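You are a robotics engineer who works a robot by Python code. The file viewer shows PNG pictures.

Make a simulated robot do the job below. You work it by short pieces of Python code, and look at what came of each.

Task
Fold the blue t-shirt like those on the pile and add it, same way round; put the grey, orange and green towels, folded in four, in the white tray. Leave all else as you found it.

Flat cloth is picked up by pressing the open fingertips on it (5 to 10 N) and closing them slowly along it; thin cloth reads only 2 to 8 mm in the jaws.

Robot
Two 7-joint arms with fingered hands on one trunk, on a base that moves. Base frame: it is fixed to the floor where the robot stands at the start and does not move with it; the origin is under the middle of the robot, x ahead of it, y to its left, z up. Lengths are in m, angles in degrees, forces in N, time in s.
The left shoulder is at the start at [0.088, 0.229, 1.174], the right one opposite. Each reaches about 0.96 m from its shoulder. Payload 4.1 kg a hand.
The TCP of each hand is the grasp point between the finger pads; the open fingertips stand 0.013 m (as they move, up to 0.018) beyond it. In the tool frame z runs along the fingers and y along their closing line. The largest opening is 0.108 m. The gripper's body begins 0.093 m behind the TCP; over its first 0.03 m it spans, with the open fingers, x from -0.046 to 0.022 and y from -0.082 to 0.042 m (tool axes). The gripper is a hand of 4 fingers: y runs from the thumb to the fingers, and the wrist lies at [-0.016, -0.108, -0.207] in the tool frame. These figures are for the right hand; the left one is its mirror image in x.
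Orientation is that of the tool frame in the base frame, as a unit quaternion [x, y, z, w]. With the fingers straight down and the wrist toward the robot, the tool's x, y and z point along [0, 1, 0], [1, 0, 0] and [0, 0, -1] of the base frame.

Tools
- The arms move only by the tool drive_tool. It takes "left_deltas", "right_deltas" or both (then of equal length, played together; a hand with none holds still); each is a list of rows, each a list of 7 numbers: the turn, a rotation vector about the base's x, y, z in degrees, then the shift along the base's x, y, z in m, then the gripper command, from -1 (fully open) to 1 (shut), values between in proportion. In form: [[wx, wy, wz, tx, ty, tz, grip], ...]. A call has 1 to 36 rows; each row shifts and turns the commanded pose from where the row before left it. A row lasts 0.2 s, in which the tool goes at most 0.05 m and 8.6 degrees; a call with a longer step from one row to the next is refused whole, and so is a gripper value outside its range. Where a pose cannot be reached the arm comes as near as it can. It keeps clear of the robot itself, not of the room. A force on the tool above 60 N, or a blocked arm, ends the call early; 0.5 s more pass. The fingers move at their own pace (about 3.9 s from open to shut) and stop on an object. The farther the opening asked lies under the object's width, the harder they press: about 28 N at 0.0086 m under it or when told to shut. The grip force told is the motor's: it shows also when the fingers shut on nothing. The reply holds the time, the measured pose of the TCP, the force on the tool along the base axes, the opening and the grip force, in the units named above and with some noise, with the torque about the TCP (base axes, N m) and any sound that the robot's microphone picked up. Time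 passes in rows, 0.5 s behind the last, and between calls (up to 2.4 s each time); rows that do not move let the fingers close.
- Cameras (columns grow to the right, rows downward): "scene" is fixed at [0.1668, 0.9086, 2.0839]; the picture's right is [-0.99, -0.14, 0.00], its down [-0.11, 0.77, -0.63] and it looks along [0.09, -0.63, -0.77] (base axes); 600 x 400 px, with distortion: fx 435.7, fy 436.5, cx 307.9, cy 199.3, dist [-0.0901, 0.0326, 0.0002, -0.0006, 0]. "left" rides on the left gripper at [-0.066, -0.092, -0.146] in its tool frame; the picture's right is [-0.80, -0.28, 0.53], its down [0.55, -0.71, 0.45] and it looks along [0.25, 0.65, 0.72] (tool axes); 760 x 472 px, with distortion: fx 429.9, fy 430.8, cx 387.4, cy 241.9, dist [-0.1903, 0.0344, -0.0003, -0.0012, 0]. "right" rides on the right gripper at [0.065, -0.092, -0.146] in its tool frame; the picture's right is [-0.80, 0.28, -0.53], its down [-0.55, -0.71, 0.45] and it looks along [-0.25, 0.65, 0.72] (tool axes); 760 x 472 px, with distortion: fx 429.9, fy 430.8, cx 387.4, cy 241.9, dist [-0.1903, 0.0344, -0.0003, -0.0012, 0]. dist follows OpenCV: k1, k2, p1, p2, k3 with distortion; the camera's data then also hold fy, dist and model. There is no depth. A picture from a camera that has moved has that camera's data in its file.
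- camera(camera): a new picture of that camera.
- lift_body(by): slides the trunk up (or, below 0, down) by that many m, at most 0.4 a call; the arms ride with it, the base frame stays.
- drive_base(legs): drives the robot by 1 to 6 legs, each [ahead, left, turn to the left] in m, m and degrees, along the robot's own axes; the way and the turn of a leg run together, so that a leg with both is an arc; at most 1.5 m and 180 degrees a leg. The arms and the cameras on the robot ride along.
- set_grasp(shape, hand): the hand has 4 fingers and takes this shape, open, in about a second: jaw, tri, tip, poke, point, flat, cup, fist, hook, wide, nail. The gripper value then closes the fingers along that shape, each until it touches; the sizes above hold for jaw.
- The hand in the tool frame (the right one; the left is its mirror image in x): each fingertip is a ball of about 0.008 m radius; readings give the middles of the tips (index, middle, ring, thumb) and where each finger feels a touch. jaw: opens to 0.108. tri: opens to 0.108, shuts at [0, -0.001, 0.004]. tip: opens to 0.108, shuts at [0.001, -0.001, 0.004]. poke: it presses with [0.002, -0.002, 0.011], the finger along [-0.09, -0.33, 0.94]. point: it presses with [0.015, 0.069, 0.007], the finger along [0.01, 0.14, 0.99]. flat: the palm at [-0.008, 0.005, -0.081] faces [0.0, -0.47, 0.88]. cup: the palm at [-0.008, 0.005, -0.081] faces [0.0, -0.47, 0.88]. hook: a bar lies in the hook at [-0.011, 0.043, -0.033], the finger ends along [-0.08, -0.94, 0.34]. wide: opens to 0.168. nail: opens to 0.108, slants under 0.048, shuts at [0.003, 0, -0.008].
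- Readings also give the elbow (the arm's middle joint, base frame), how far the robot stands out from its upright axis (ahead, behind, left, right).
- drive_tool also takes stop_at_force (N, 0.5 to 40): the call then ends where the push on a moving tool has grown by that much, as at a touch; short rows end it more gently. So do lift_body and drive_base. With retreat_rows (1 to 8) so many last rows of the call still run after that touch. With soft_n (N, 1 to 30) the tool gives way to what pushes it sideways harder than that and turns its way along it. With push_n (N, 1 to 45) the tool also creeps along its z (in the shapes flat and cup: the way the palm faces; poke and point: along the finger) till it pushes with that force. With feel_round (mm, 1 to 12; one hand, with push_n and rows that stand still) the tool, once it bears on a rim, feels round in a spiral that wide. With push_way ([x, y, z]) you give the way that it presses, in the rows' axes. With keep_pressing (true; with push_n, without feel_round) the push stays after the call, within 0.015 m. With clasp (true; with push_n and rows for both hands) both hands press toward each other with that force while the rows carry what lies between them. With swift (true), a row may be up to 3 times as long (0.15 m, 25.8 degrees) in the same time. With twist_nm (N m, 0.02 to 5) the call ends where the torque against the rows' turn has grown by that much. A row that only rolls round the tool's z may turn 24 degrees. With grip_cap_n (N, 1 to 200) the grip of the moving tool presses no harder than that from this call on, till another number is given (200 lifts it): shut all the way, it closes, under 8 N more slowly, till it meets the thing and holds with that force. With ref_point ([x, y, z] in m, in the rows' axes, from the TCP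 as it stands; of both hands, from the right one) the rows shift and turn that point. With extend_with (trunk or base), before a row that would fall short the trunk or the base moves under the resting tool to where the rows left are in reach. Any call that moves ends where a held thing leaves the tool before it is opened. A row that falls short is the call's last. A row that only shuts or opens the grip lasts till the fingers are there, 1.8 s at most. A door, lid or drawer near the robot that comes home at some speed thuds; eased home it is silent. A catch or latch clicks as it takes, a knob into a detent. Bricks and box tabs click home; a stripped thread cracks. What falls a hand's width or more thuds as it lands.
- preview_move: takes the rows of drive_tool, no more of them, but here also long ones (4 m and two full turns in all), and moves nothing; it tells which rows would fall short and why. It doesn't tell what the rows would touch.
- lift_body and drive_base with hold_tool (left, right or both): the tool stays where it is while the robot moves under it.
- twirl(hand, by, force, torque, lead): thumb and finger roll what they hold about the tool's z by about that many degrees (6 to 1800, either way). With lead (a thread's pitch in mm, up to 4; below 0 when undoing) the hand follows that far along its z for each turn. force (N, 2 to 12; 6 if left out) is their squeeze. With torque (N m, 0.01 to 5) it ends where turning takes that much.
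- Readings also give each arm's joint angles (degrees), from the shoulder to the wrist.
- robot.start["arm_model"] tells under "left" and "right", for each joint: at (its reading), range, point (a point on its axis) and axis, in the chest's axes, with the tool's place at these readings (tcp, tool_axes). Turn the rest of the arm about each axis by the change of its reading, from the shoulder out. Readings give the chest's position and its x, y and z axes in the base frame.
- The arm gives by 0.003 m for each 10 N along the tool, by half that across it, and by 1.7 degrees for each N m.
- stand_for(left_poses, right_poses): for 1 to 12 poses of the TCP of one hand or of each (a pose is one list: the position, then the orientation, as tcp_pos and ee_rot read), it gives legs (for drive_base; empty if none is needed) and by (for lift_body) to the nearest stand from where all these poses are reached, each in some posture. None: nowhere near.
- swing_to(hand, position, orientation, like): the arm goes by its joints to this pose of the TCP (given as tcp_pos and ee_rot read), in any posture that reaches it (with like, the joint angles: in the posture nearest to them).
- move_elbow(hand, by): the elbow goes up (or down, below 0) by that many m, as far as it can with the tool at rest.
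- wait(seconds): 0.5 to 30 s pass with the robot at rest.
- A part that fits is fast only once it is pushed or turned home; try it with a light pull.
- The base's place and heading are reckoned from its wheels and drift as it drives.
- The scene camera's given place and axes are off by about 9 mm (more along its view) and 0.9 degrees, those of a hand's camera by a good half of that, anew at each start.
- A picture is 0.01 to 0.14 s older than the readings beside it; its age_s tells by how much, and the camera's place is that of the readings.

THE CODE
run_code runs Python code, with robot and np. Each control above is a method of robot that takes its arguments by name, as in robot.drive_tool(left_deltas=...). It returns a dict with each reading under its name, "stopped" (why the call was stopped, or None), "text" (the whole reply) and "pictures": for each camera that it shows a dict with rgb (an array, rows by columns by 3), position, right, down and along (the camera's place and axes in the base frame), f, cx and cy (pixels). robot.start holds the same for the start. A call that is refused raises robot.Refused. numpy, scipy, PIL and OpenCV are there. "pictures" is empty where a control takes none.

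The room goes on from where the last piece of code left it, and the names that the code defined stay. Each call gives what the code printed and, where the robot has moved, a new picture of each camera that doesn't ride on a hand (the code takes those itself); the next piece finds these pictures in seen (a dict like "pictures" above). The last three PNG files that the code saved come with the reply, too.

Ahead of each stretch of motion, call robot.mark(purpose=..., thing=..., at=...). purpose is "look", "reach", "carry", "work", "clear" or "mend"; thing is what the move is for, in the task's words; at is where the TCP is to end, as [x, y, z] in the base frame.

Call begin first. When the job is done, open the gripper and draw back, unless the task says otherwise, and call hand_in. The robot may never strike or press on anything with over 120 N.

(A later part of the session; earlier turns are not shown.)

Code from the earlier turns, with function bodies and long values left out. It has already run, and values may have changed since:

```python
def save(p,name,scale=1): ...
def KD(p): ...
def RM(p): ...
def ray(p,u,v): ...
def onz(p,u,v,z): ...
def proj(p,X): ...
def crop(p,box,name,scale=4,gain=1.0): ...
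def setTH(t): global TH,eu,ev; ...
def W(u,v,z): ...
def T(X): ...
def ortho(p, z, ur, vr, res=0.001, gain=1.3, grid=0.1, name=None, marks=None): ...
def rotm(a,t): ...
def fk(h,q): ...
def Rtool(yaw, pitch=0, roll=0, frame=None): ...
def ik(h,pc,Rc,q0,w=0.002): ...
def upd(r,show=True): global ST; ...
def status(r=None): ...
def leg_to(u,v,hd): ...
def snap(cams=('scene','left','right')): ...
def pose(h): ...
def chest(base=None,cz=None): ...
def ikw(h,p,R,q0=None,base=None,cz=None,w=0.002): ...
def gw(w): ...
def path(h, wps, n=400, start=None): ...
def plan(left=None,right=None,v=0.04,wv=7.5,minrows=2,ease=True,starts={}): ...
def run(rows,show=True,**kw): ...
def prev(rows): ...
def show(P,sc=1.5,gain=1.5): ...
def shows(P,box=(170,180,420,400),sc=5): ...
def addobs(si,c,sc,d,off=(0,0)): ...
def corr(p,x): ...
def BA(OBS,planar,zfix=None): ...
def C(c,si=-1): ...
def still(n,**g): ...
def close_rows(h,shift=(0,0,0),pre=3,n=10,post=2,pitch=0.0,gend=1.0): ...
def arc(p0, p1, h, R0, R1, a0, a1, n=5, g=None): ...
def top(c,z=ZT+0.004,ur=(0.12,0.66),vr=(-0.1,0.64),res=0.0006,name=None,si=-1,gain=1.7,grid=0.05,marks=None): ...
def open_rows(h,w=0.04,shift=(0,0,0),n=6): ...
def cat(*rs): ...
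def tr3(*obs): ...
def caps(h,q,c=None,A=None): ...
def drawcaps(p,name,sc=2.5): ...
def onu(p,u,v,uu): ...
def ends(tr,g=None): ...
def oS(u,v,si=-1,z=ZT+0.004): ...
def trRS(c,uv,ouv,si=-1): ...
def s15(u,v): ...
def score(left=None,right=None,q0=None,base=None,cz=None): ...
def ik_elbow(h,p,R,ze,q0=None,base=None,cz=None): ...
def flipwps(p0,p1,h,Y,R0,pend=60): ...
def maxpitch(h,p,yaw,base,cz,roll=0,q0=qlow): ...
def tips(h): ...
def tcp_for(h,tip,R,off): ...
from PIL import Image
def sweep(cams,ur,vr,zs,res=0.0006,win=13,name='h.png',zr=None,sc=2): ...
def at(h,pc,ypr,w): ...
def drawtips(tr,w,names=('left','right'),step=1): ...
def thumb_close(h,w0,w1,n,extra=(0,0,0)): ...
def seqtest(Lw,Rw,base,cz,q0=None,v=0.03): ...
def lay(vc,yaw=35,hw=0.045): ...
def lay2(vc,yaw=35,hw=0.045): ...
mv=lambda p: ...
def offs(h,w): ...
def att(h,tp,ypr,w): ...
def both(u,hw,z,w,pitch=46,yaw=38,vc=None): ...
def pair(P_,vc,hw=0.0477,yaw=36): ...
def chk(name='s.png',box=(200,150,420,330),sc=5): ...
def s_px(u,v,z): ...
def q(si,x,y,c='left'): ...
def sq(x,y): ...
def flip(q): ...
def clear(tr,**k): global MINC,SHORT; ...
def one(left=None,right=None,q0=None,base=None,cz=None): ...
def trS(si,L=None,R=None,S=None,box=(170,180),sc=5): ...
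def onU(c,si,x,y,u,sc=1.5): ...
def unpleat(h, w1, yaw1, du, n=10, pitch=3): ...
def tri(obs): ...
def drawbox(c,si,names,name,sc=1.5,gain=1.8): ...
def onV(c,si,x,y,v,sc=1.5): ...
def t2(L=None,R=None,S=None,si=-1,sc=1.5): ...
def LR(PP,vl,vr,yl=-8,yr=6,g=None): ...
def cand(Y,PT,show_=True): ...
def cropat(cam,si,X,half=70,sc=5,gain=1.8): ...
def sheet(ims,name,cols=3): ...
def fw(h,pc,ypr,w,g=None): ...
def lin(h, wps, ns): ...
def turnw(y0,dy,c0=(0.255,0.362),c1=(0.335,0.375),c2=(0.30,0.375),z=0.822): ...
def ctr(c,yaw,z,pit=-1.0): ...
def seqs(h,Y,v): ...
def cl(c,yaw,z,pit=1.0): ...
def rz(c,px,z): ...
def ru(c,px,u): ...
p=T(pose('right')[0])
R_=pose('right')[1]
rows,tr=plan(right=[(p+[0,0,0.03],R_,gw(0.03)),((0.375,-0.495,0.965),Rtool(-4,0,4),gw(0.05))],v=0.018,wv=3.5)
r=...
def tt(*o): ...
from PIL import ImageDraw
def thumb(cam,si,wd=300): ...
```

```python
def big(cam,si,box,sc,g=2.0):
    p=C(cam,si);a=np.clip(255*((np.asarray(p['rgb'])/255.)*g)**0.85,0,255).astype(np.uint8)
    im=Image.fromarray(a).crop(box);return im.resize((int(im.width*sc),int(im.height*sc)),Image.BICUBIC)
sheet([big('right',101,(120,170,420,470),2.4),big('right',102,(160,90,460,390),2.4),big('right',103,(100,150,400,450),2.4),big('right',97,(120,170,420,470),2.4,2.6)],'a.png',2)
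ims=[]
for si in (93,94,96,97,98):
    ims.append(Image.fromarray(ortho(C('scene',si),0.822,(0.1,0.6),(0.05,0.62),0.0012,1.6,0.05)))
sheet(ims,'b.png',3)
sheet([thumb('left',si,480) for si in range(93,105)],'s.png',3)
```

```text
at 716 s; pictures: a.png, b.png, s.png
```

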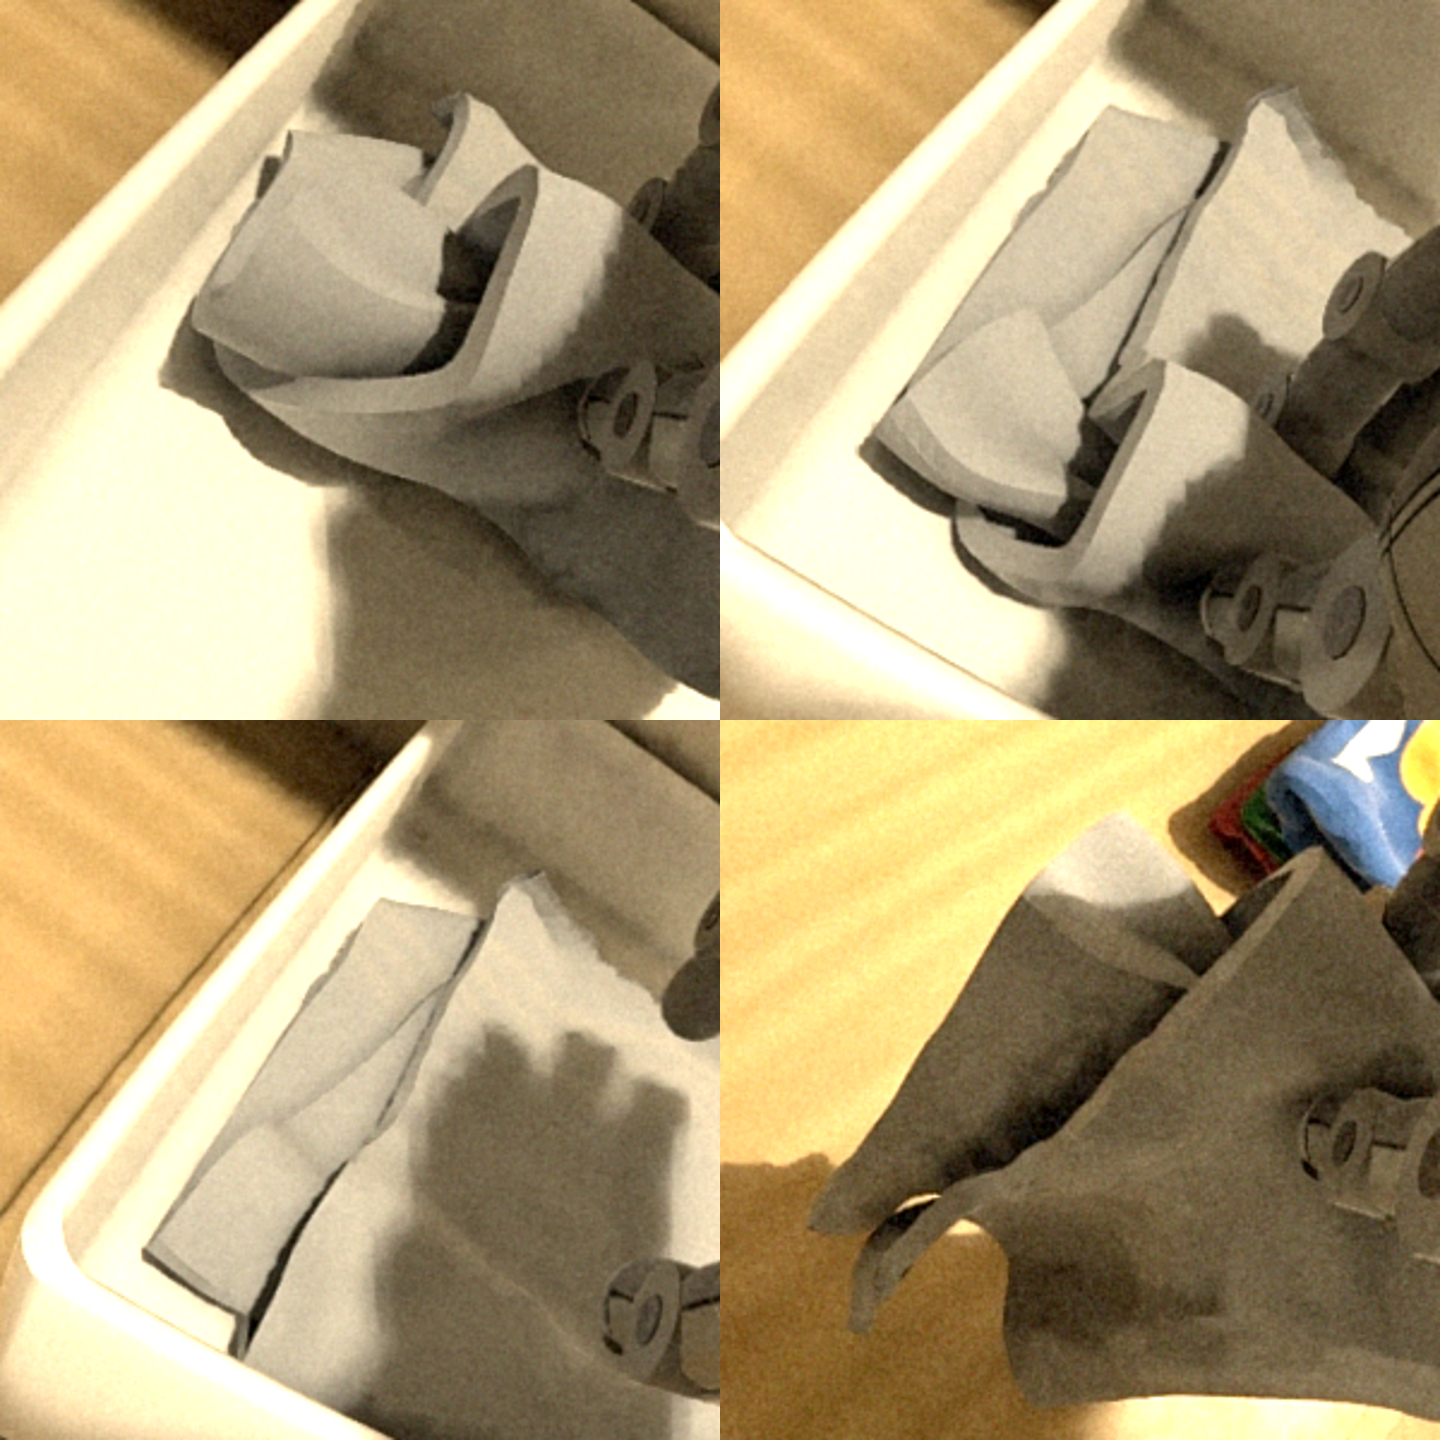

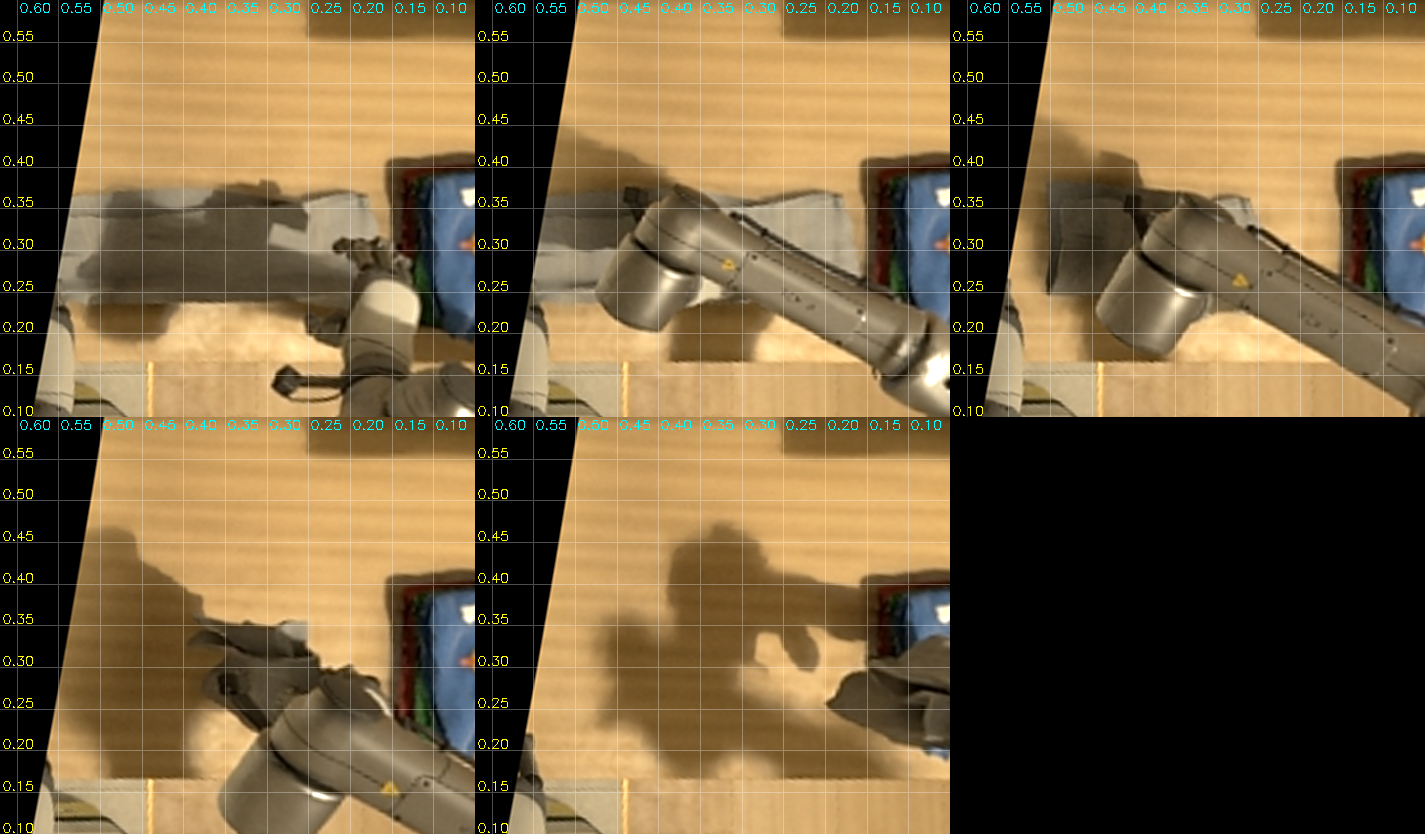

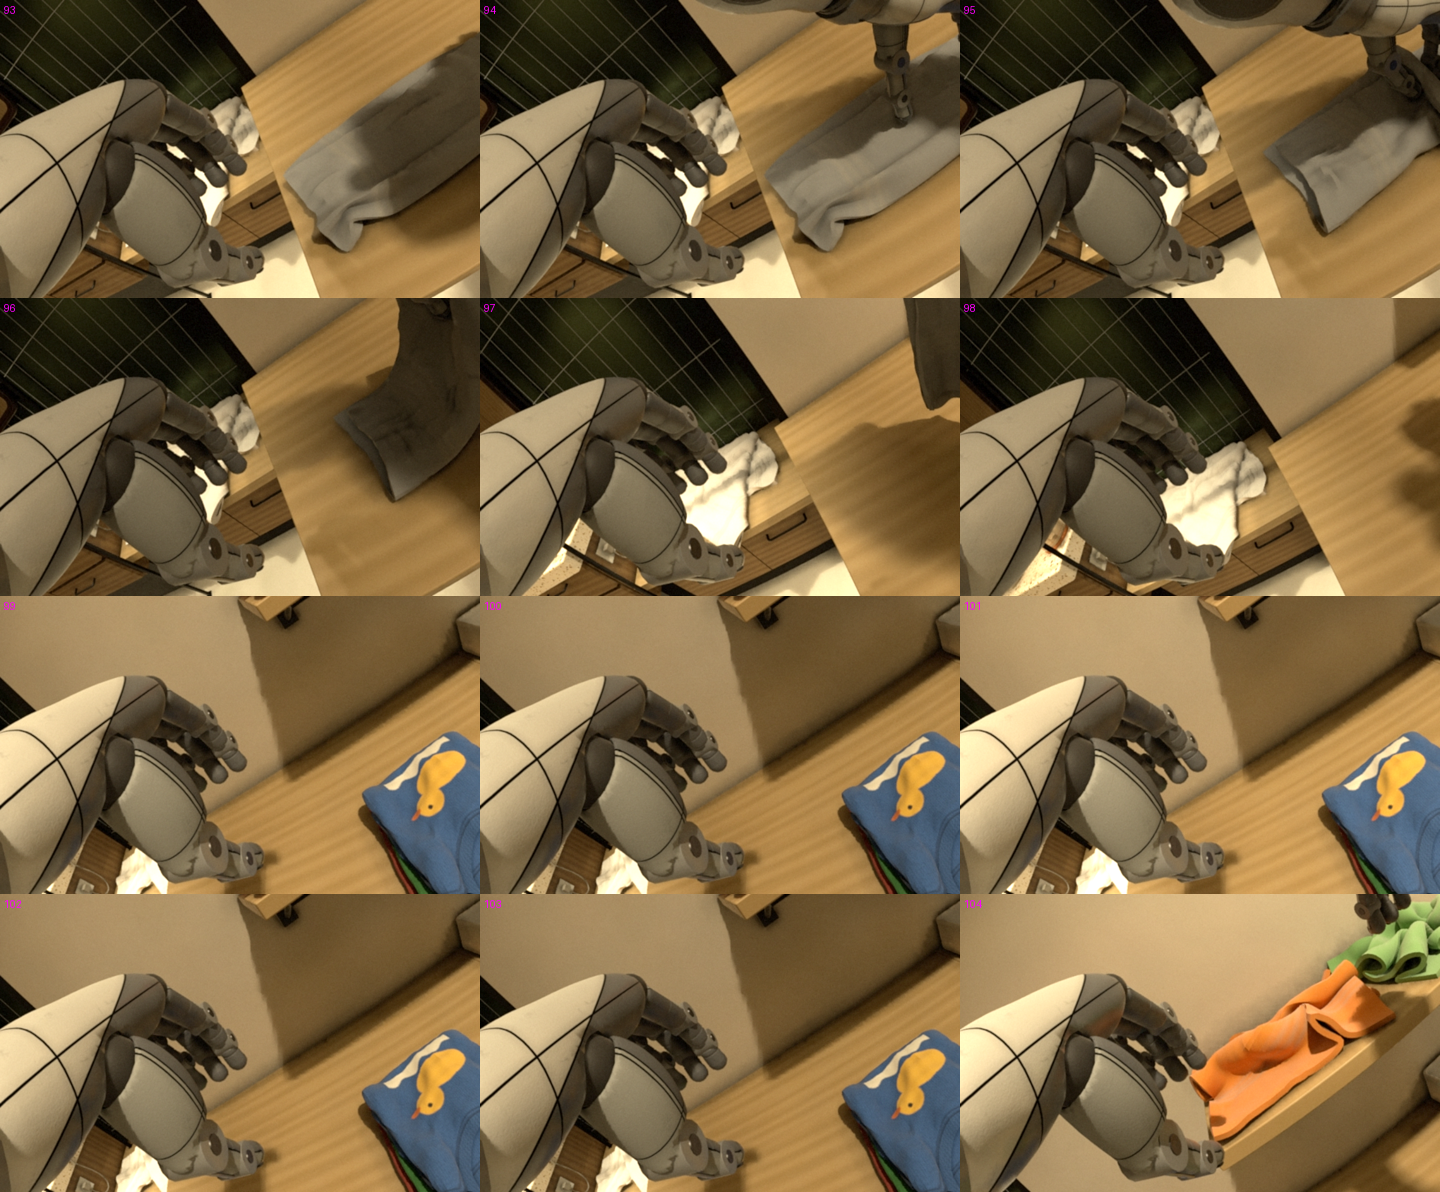

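```python
sheet([big('right',135,(190,190,490,472),2.4),big('right',136,(170,190,470,472),2.4),big('right',134,(170,190,470,472),2.4),big('right',126,(60,80,360,362),2.4)],'a.png',2)
sheet([thumb('left',si,480) for si in range(125,137)],'s.png',3)
sheet([big('scene',si,box,6,1.4) for si,box in((126,(280,280,400,400)),(127,(280,280,400,400)),(131,(290,280,410,400)),(132,(290,220,410,340)),(133,(290,220,410,340)),(134,(240,100,360,220)))],'b.png',3)
```

```text
at 716 s; pictures: a.png, s.png
```

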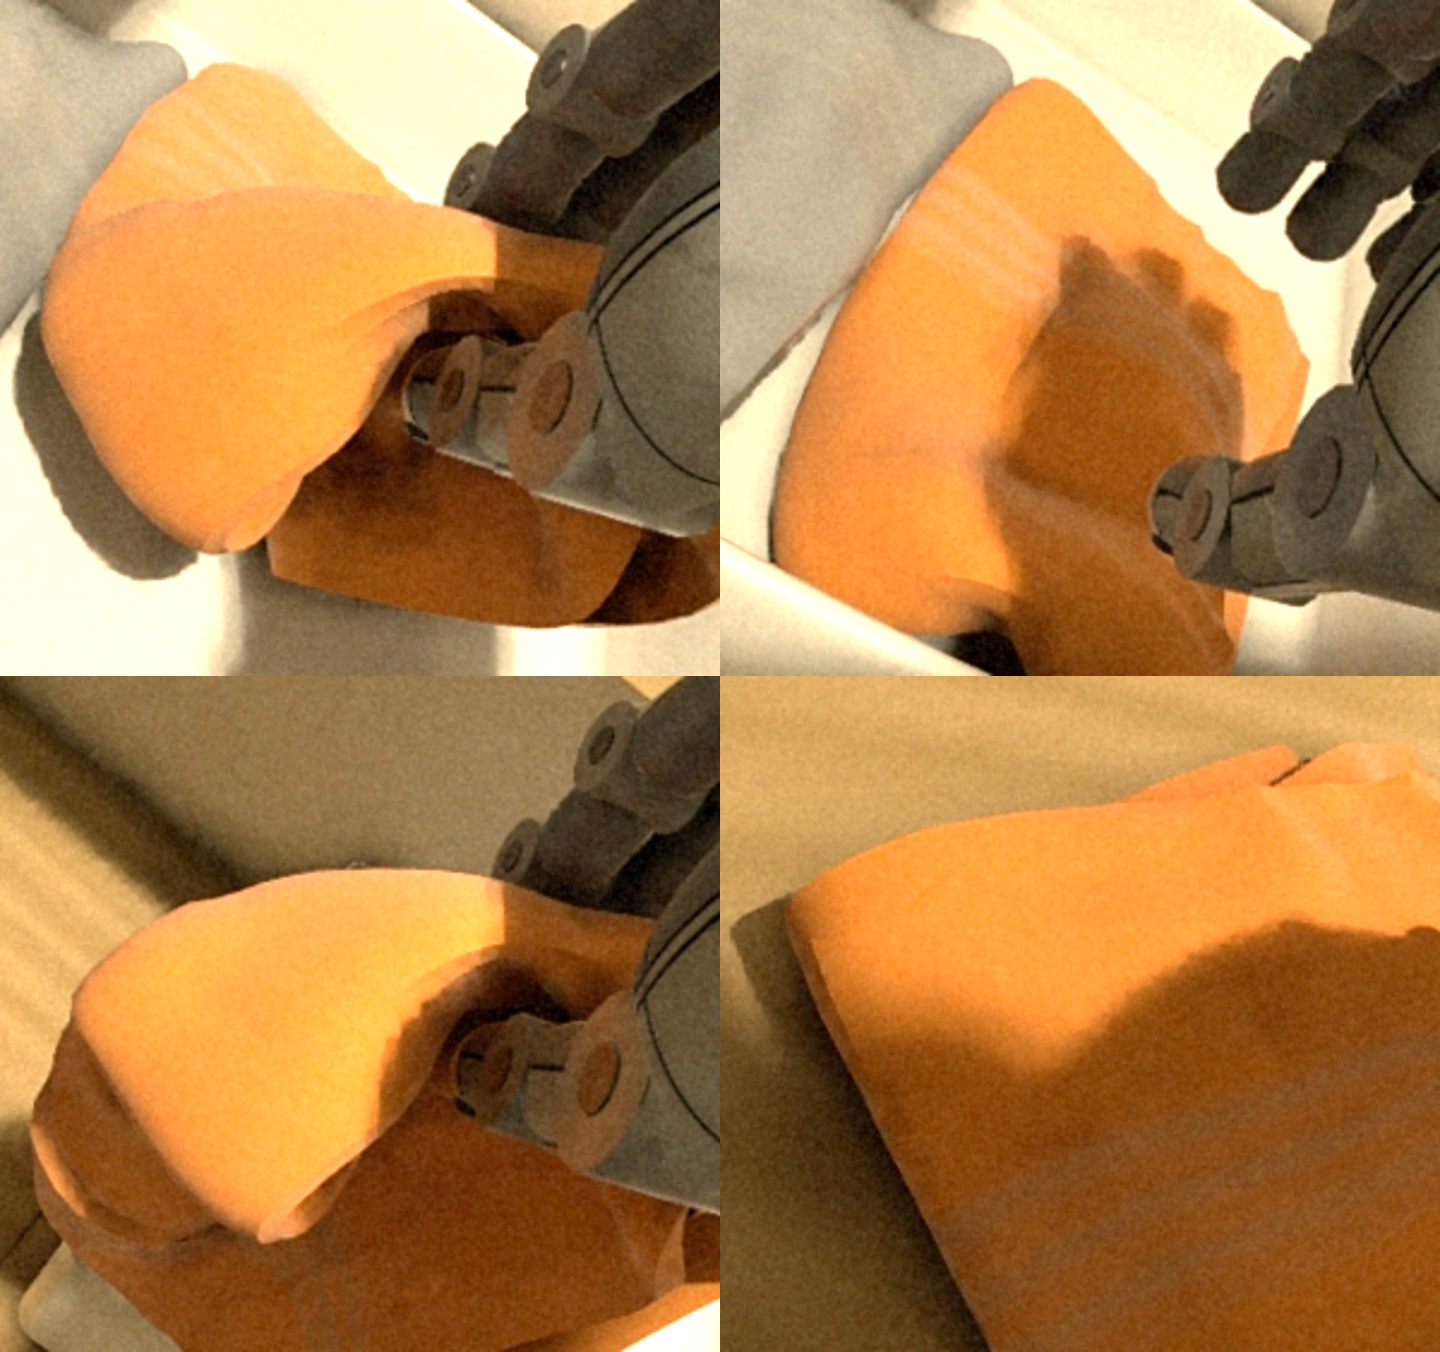

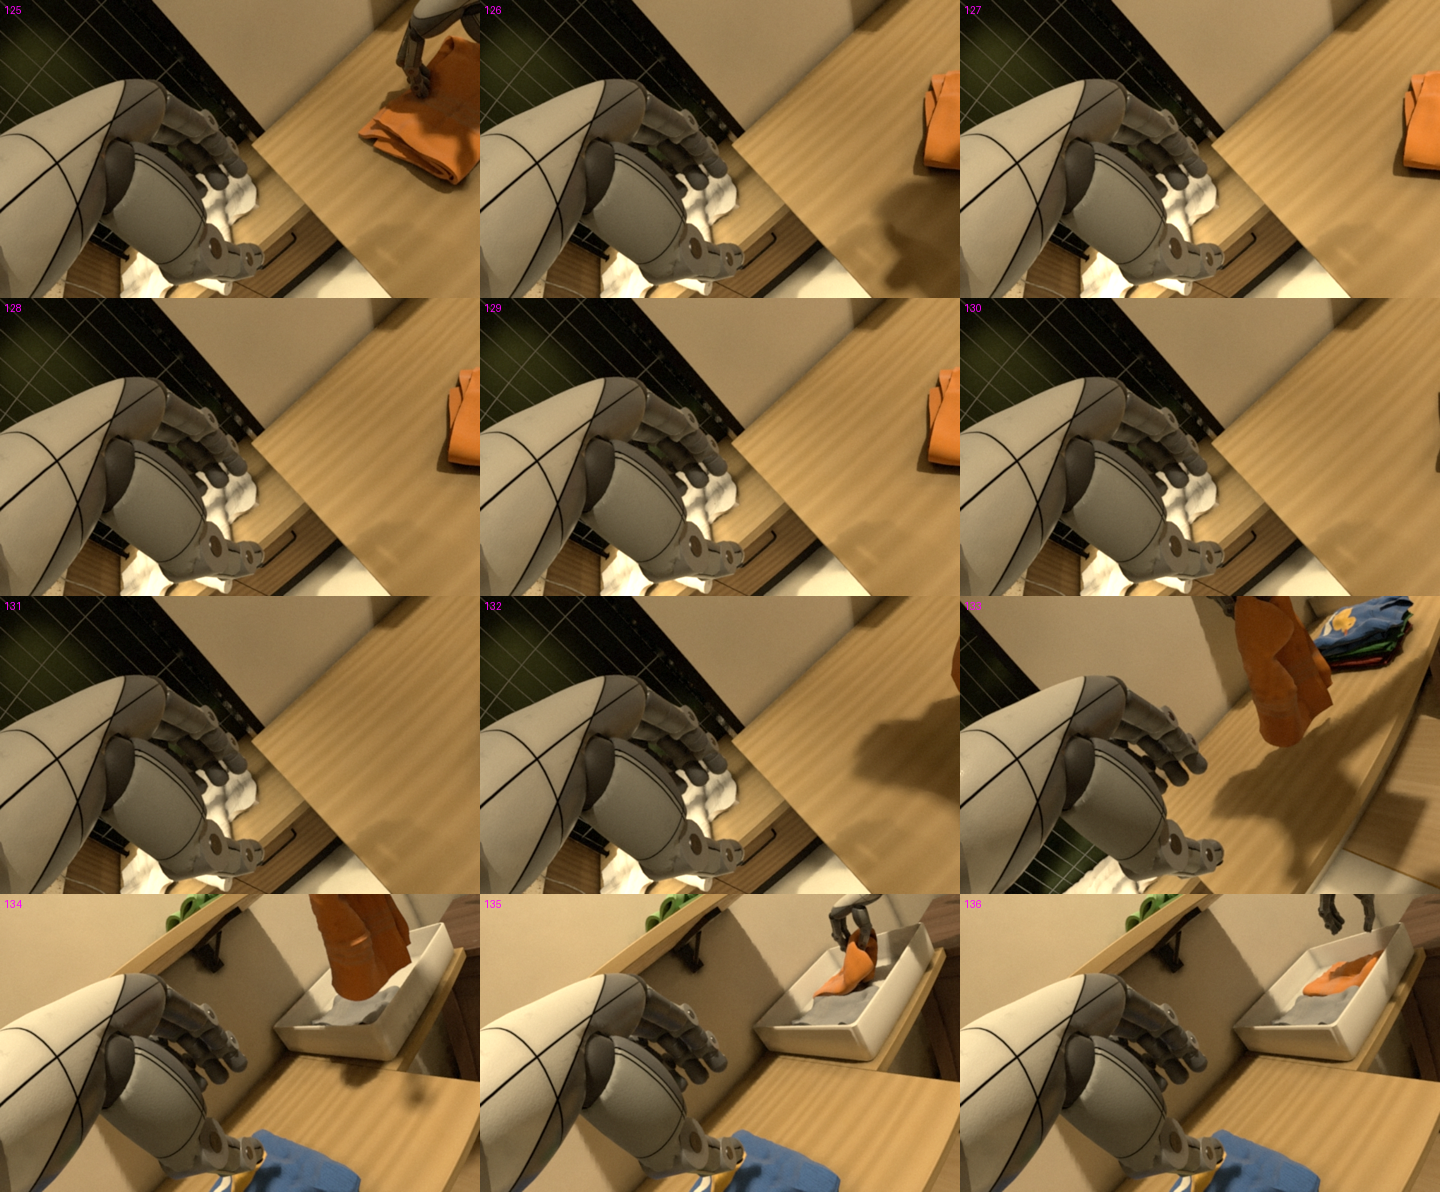

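```python
status()
P=snap()
import inspect
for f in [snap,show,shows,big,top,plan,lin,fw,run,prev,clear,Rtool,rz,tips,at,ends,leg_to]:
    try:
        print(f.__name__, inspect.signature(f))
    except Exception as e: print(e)
show(P)
```

```text
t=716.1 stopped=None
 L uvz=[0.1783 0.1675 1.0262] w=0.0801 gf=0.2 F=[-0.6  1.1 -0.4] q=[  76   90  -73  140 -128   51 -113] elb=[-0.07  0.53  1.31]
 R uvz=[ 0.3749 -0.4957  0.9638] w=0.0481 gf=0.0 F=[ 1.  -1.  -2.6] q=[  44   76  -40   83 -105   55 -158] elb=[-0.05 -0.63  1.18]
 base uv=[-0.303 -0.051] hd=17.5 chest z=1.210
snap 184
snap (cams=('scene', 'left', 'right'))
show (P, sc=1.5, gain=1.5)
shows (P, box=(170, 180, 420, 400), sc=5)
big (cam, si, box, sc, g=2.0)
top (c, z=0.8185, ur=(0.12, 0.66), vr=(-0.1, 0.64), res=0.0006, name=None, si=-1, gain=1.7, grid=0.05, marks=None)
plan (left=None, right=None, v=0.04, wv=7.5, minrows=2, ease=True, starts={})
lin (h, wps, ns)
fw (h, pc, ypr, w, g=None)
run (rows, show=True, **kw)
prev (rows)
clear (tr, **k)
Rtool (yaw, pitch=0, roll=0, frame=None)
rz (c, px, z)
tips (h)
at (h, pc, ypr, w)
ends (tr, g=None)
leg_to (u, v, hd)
at 716 s; pictures: l.png, r.png
```

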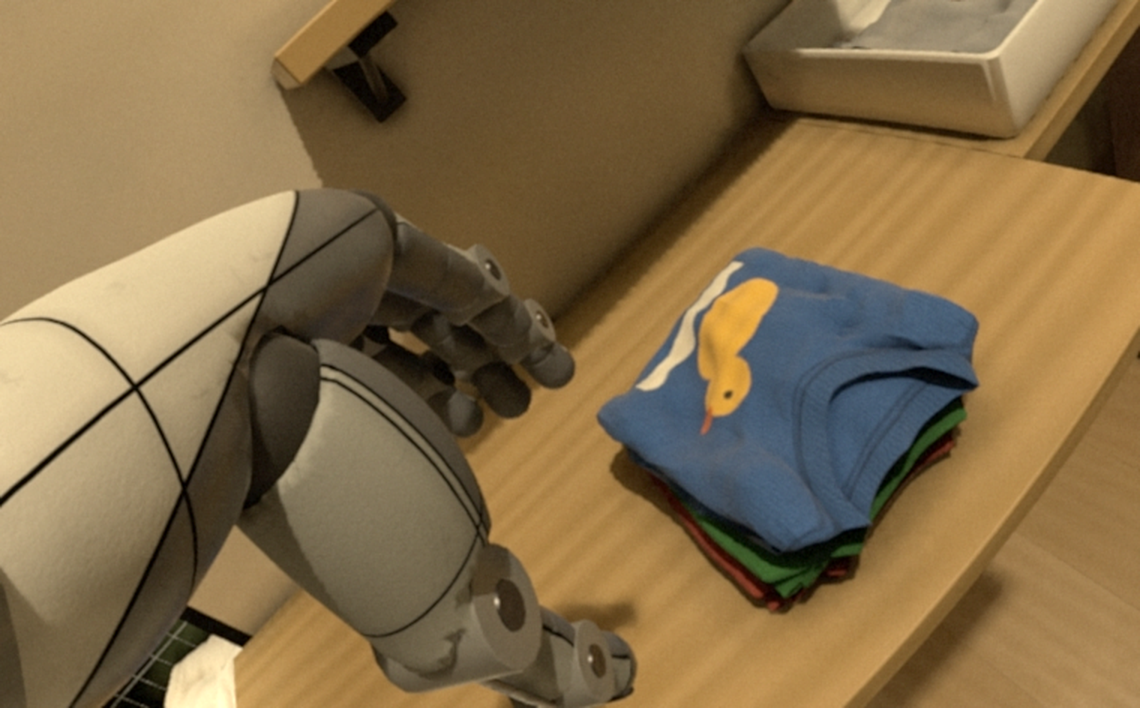

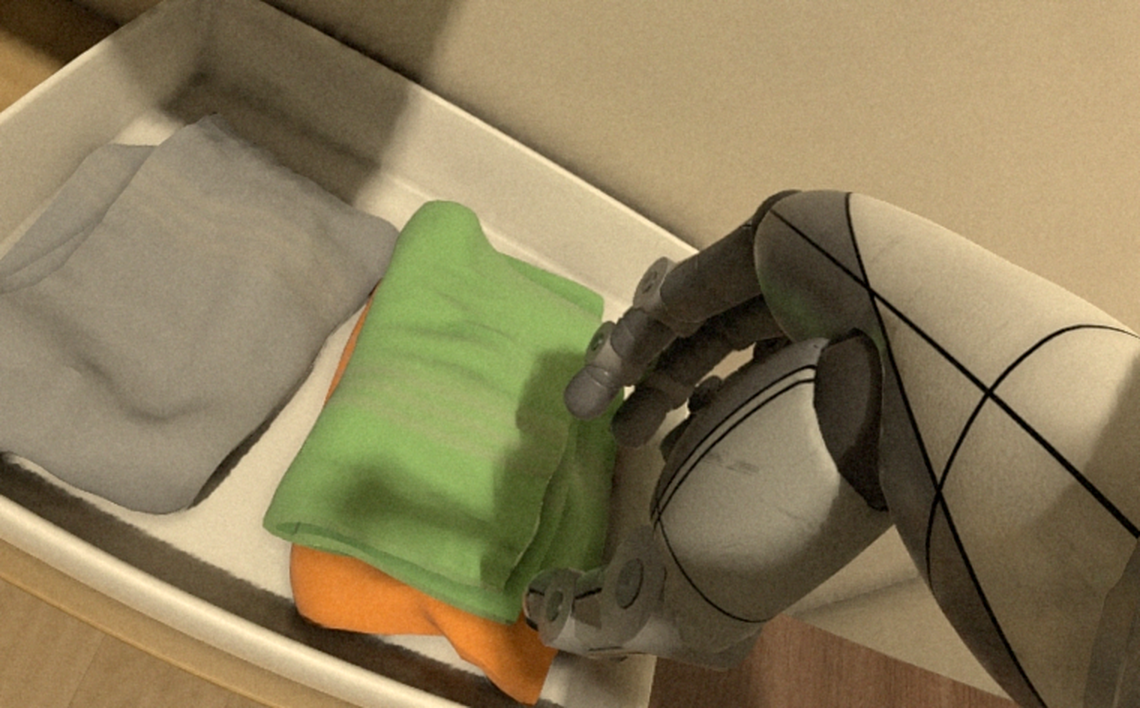

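```python
import inspect
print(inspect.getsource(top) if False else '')
top('right',z=0.838,ur=(0.28,0.64),vr=(-0.60,-0.18),res=0.0004,name='t1.png',si=184,gain=1.9,grid=0.05)
big('right',184,(0,40,300,360),4,2.2)
shows(P,(300,180,520,330),5)
```

```text
at 716 s; pictures: t1.png, s.png
```

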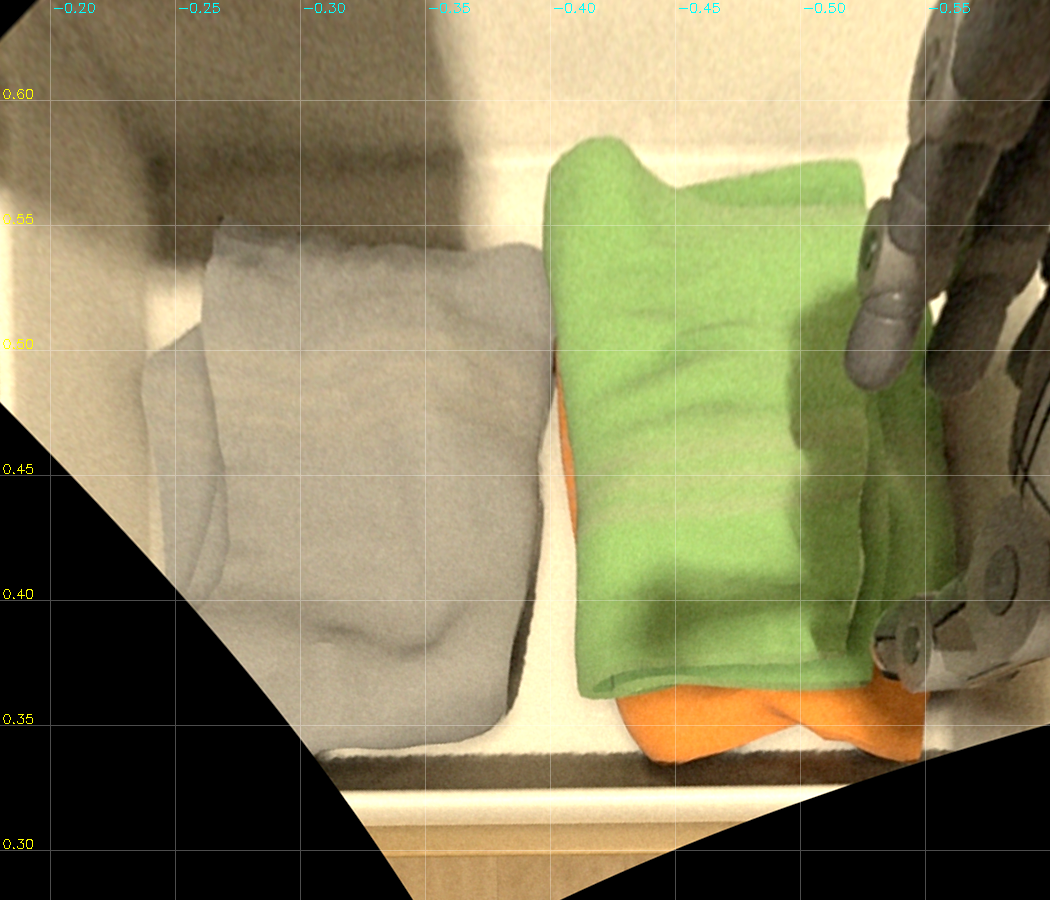

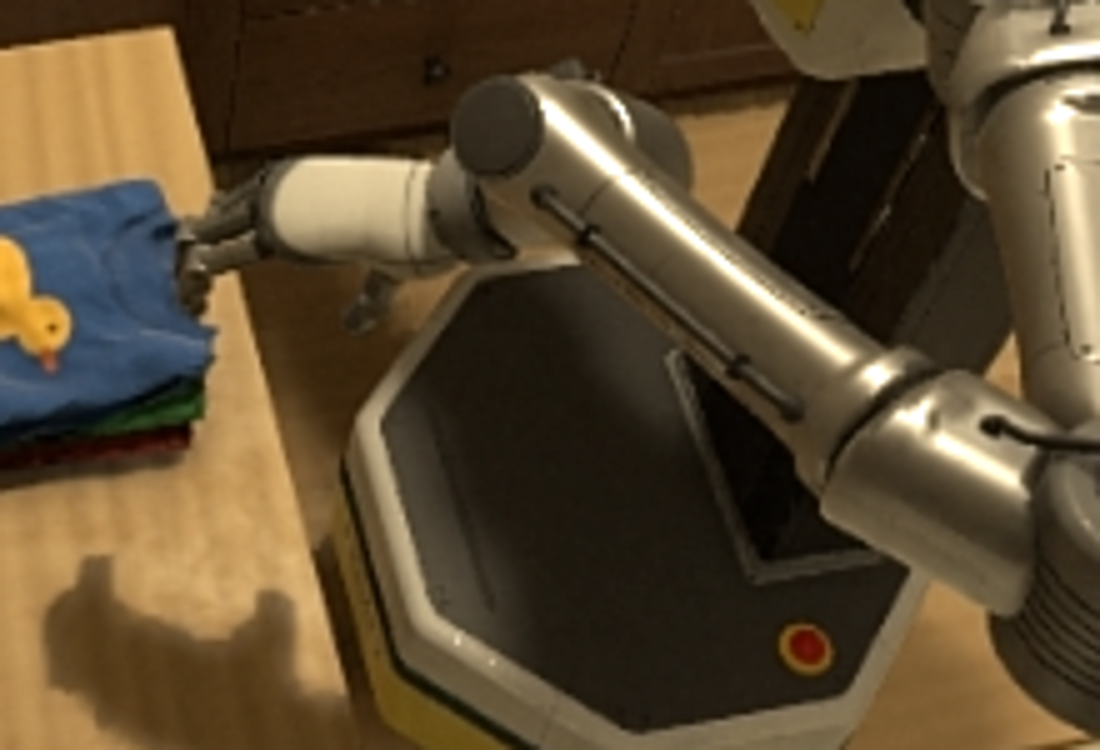

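```python
im=big('right',184,(0,50,280,350),4,2.3)
print(type(im))
try:
    im.save('a.png')
except Exception as e:
    from PIL import Image
    Image.fromarray(im).save('a.png')
import glob
print(sorted(glob.glob('*'))[:50])
```

```text
<class 'PIL.Image.Image'>
['a.png', 'b.png', 'c.png', 'c2.png', 'c3.png', 'h.png', 'l.png', 'l0.png', 'l2.png', 'now.json', 'o1.png', 'o2.png', 'o3.png', 'pics', 'pile.png', 'printed.txt', 'r.png', 'r0.png', 'r2.png', 's.png', 't1.png', 'top_left.png', 'top_right.png', 'top_scene.png']
at 716 s; pictures: a.png
```

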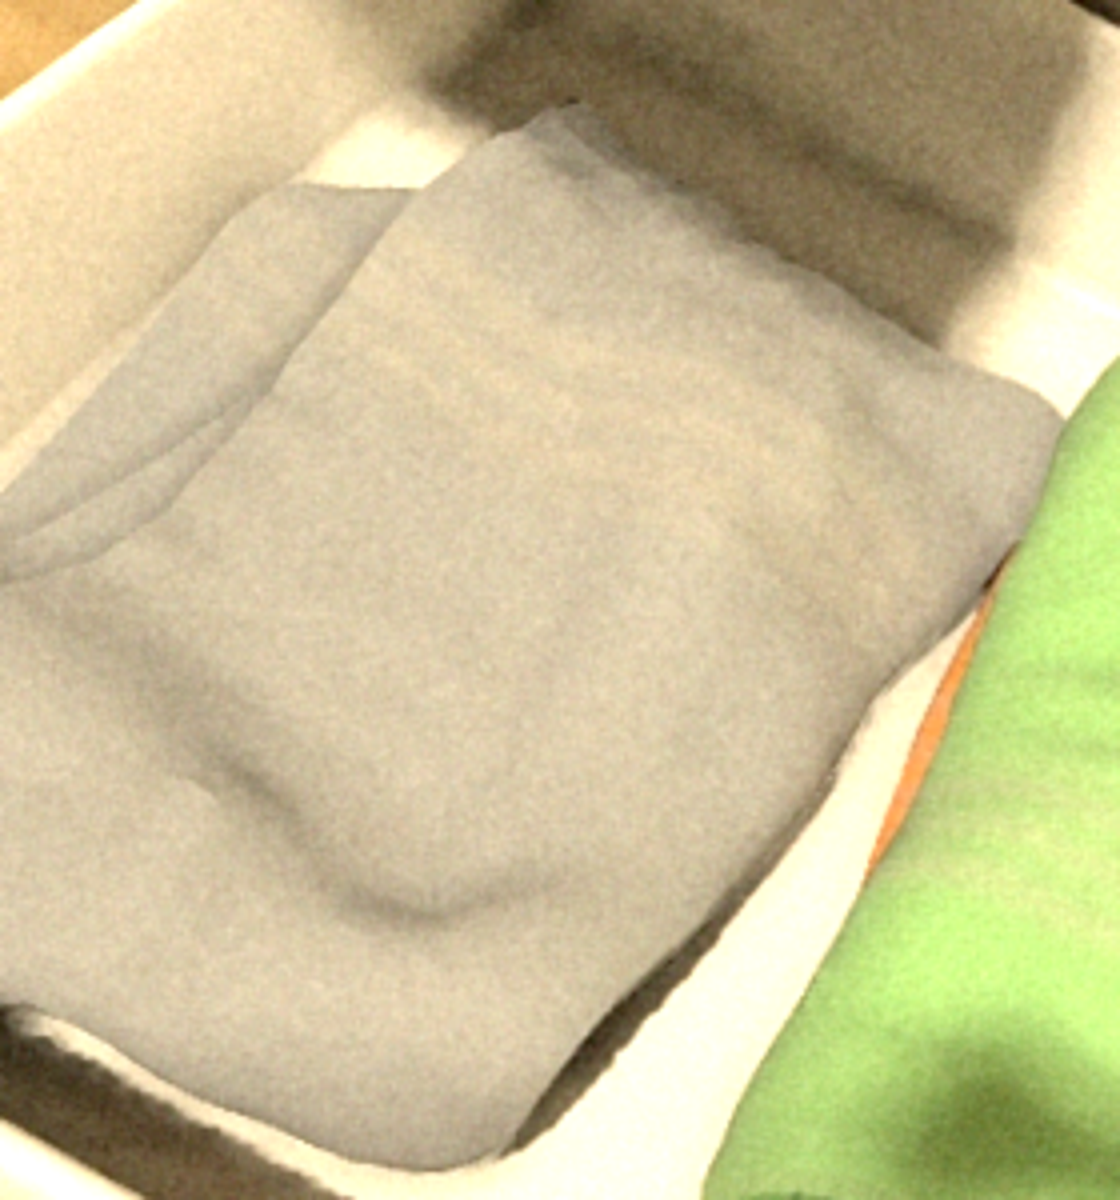

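```python
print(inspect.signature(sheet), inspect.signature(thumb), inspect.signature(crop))
from PIL import Image, ImageDraw
def mont(cam,idx,name,cols=3,sc=0.62,g=1.8,box=None):
    ims=[]
    for i in idx:
        try:
            a=np.asarray(C(cam,i)['rgb']).astype(float)
        except Exception as e:
            print(i,e); continue
        im=Image.fromarray(np.clip(a*g,0,255).astype(np.uint8))
        if box: im=im.crop(box)
        im=im.resize((int(im.width*sc),int(im.height*sc)),Image.LANCZOS)
        ImageDraw.Draw(im).text((4,4),str(i),fill=(255,0,0))
        ims.append(im)
    w,h=ims[0].size
    rows=(len(ims)+cols-1)//cols
    M=Image.new('RGB',(w*cols,h*rows))
    for k,im in enumerate(ims): M.paste(im,((k%cols)*w,(k//cols)*h))
    M.save(name)
mont('right',range(128,140),'a.png',cols=3,sc=0.62,g=1.5)
```

```text
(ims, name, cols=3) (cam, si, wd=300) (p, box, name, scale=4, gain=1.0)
at 716 s; pictures: a.png
```

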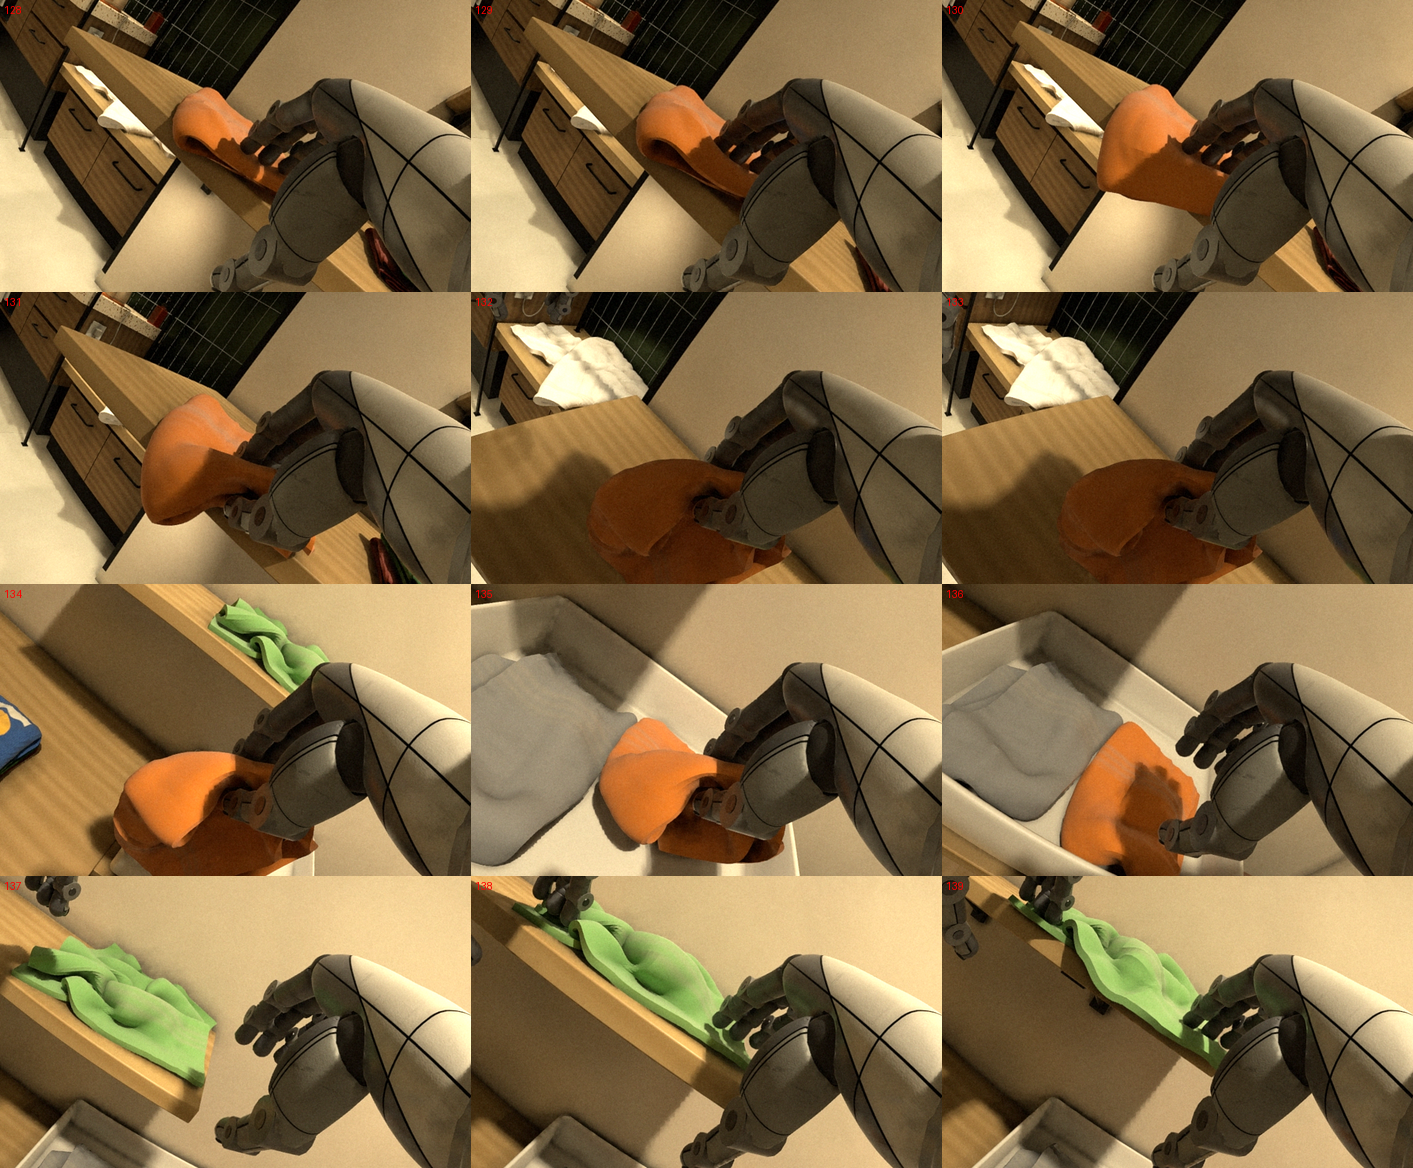

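```python
big('right',135,(150,100,600,472),2.6,2.0).save('a.png')
big('right',136,(0,40,520,472),2.4,1.8).save('b.png')
mont('right',range(164,184),'c.png',cols=4,sc=0.47,g=1.5)
```

```text
at 716 s; pictures: a.png, b.png, c.png
```

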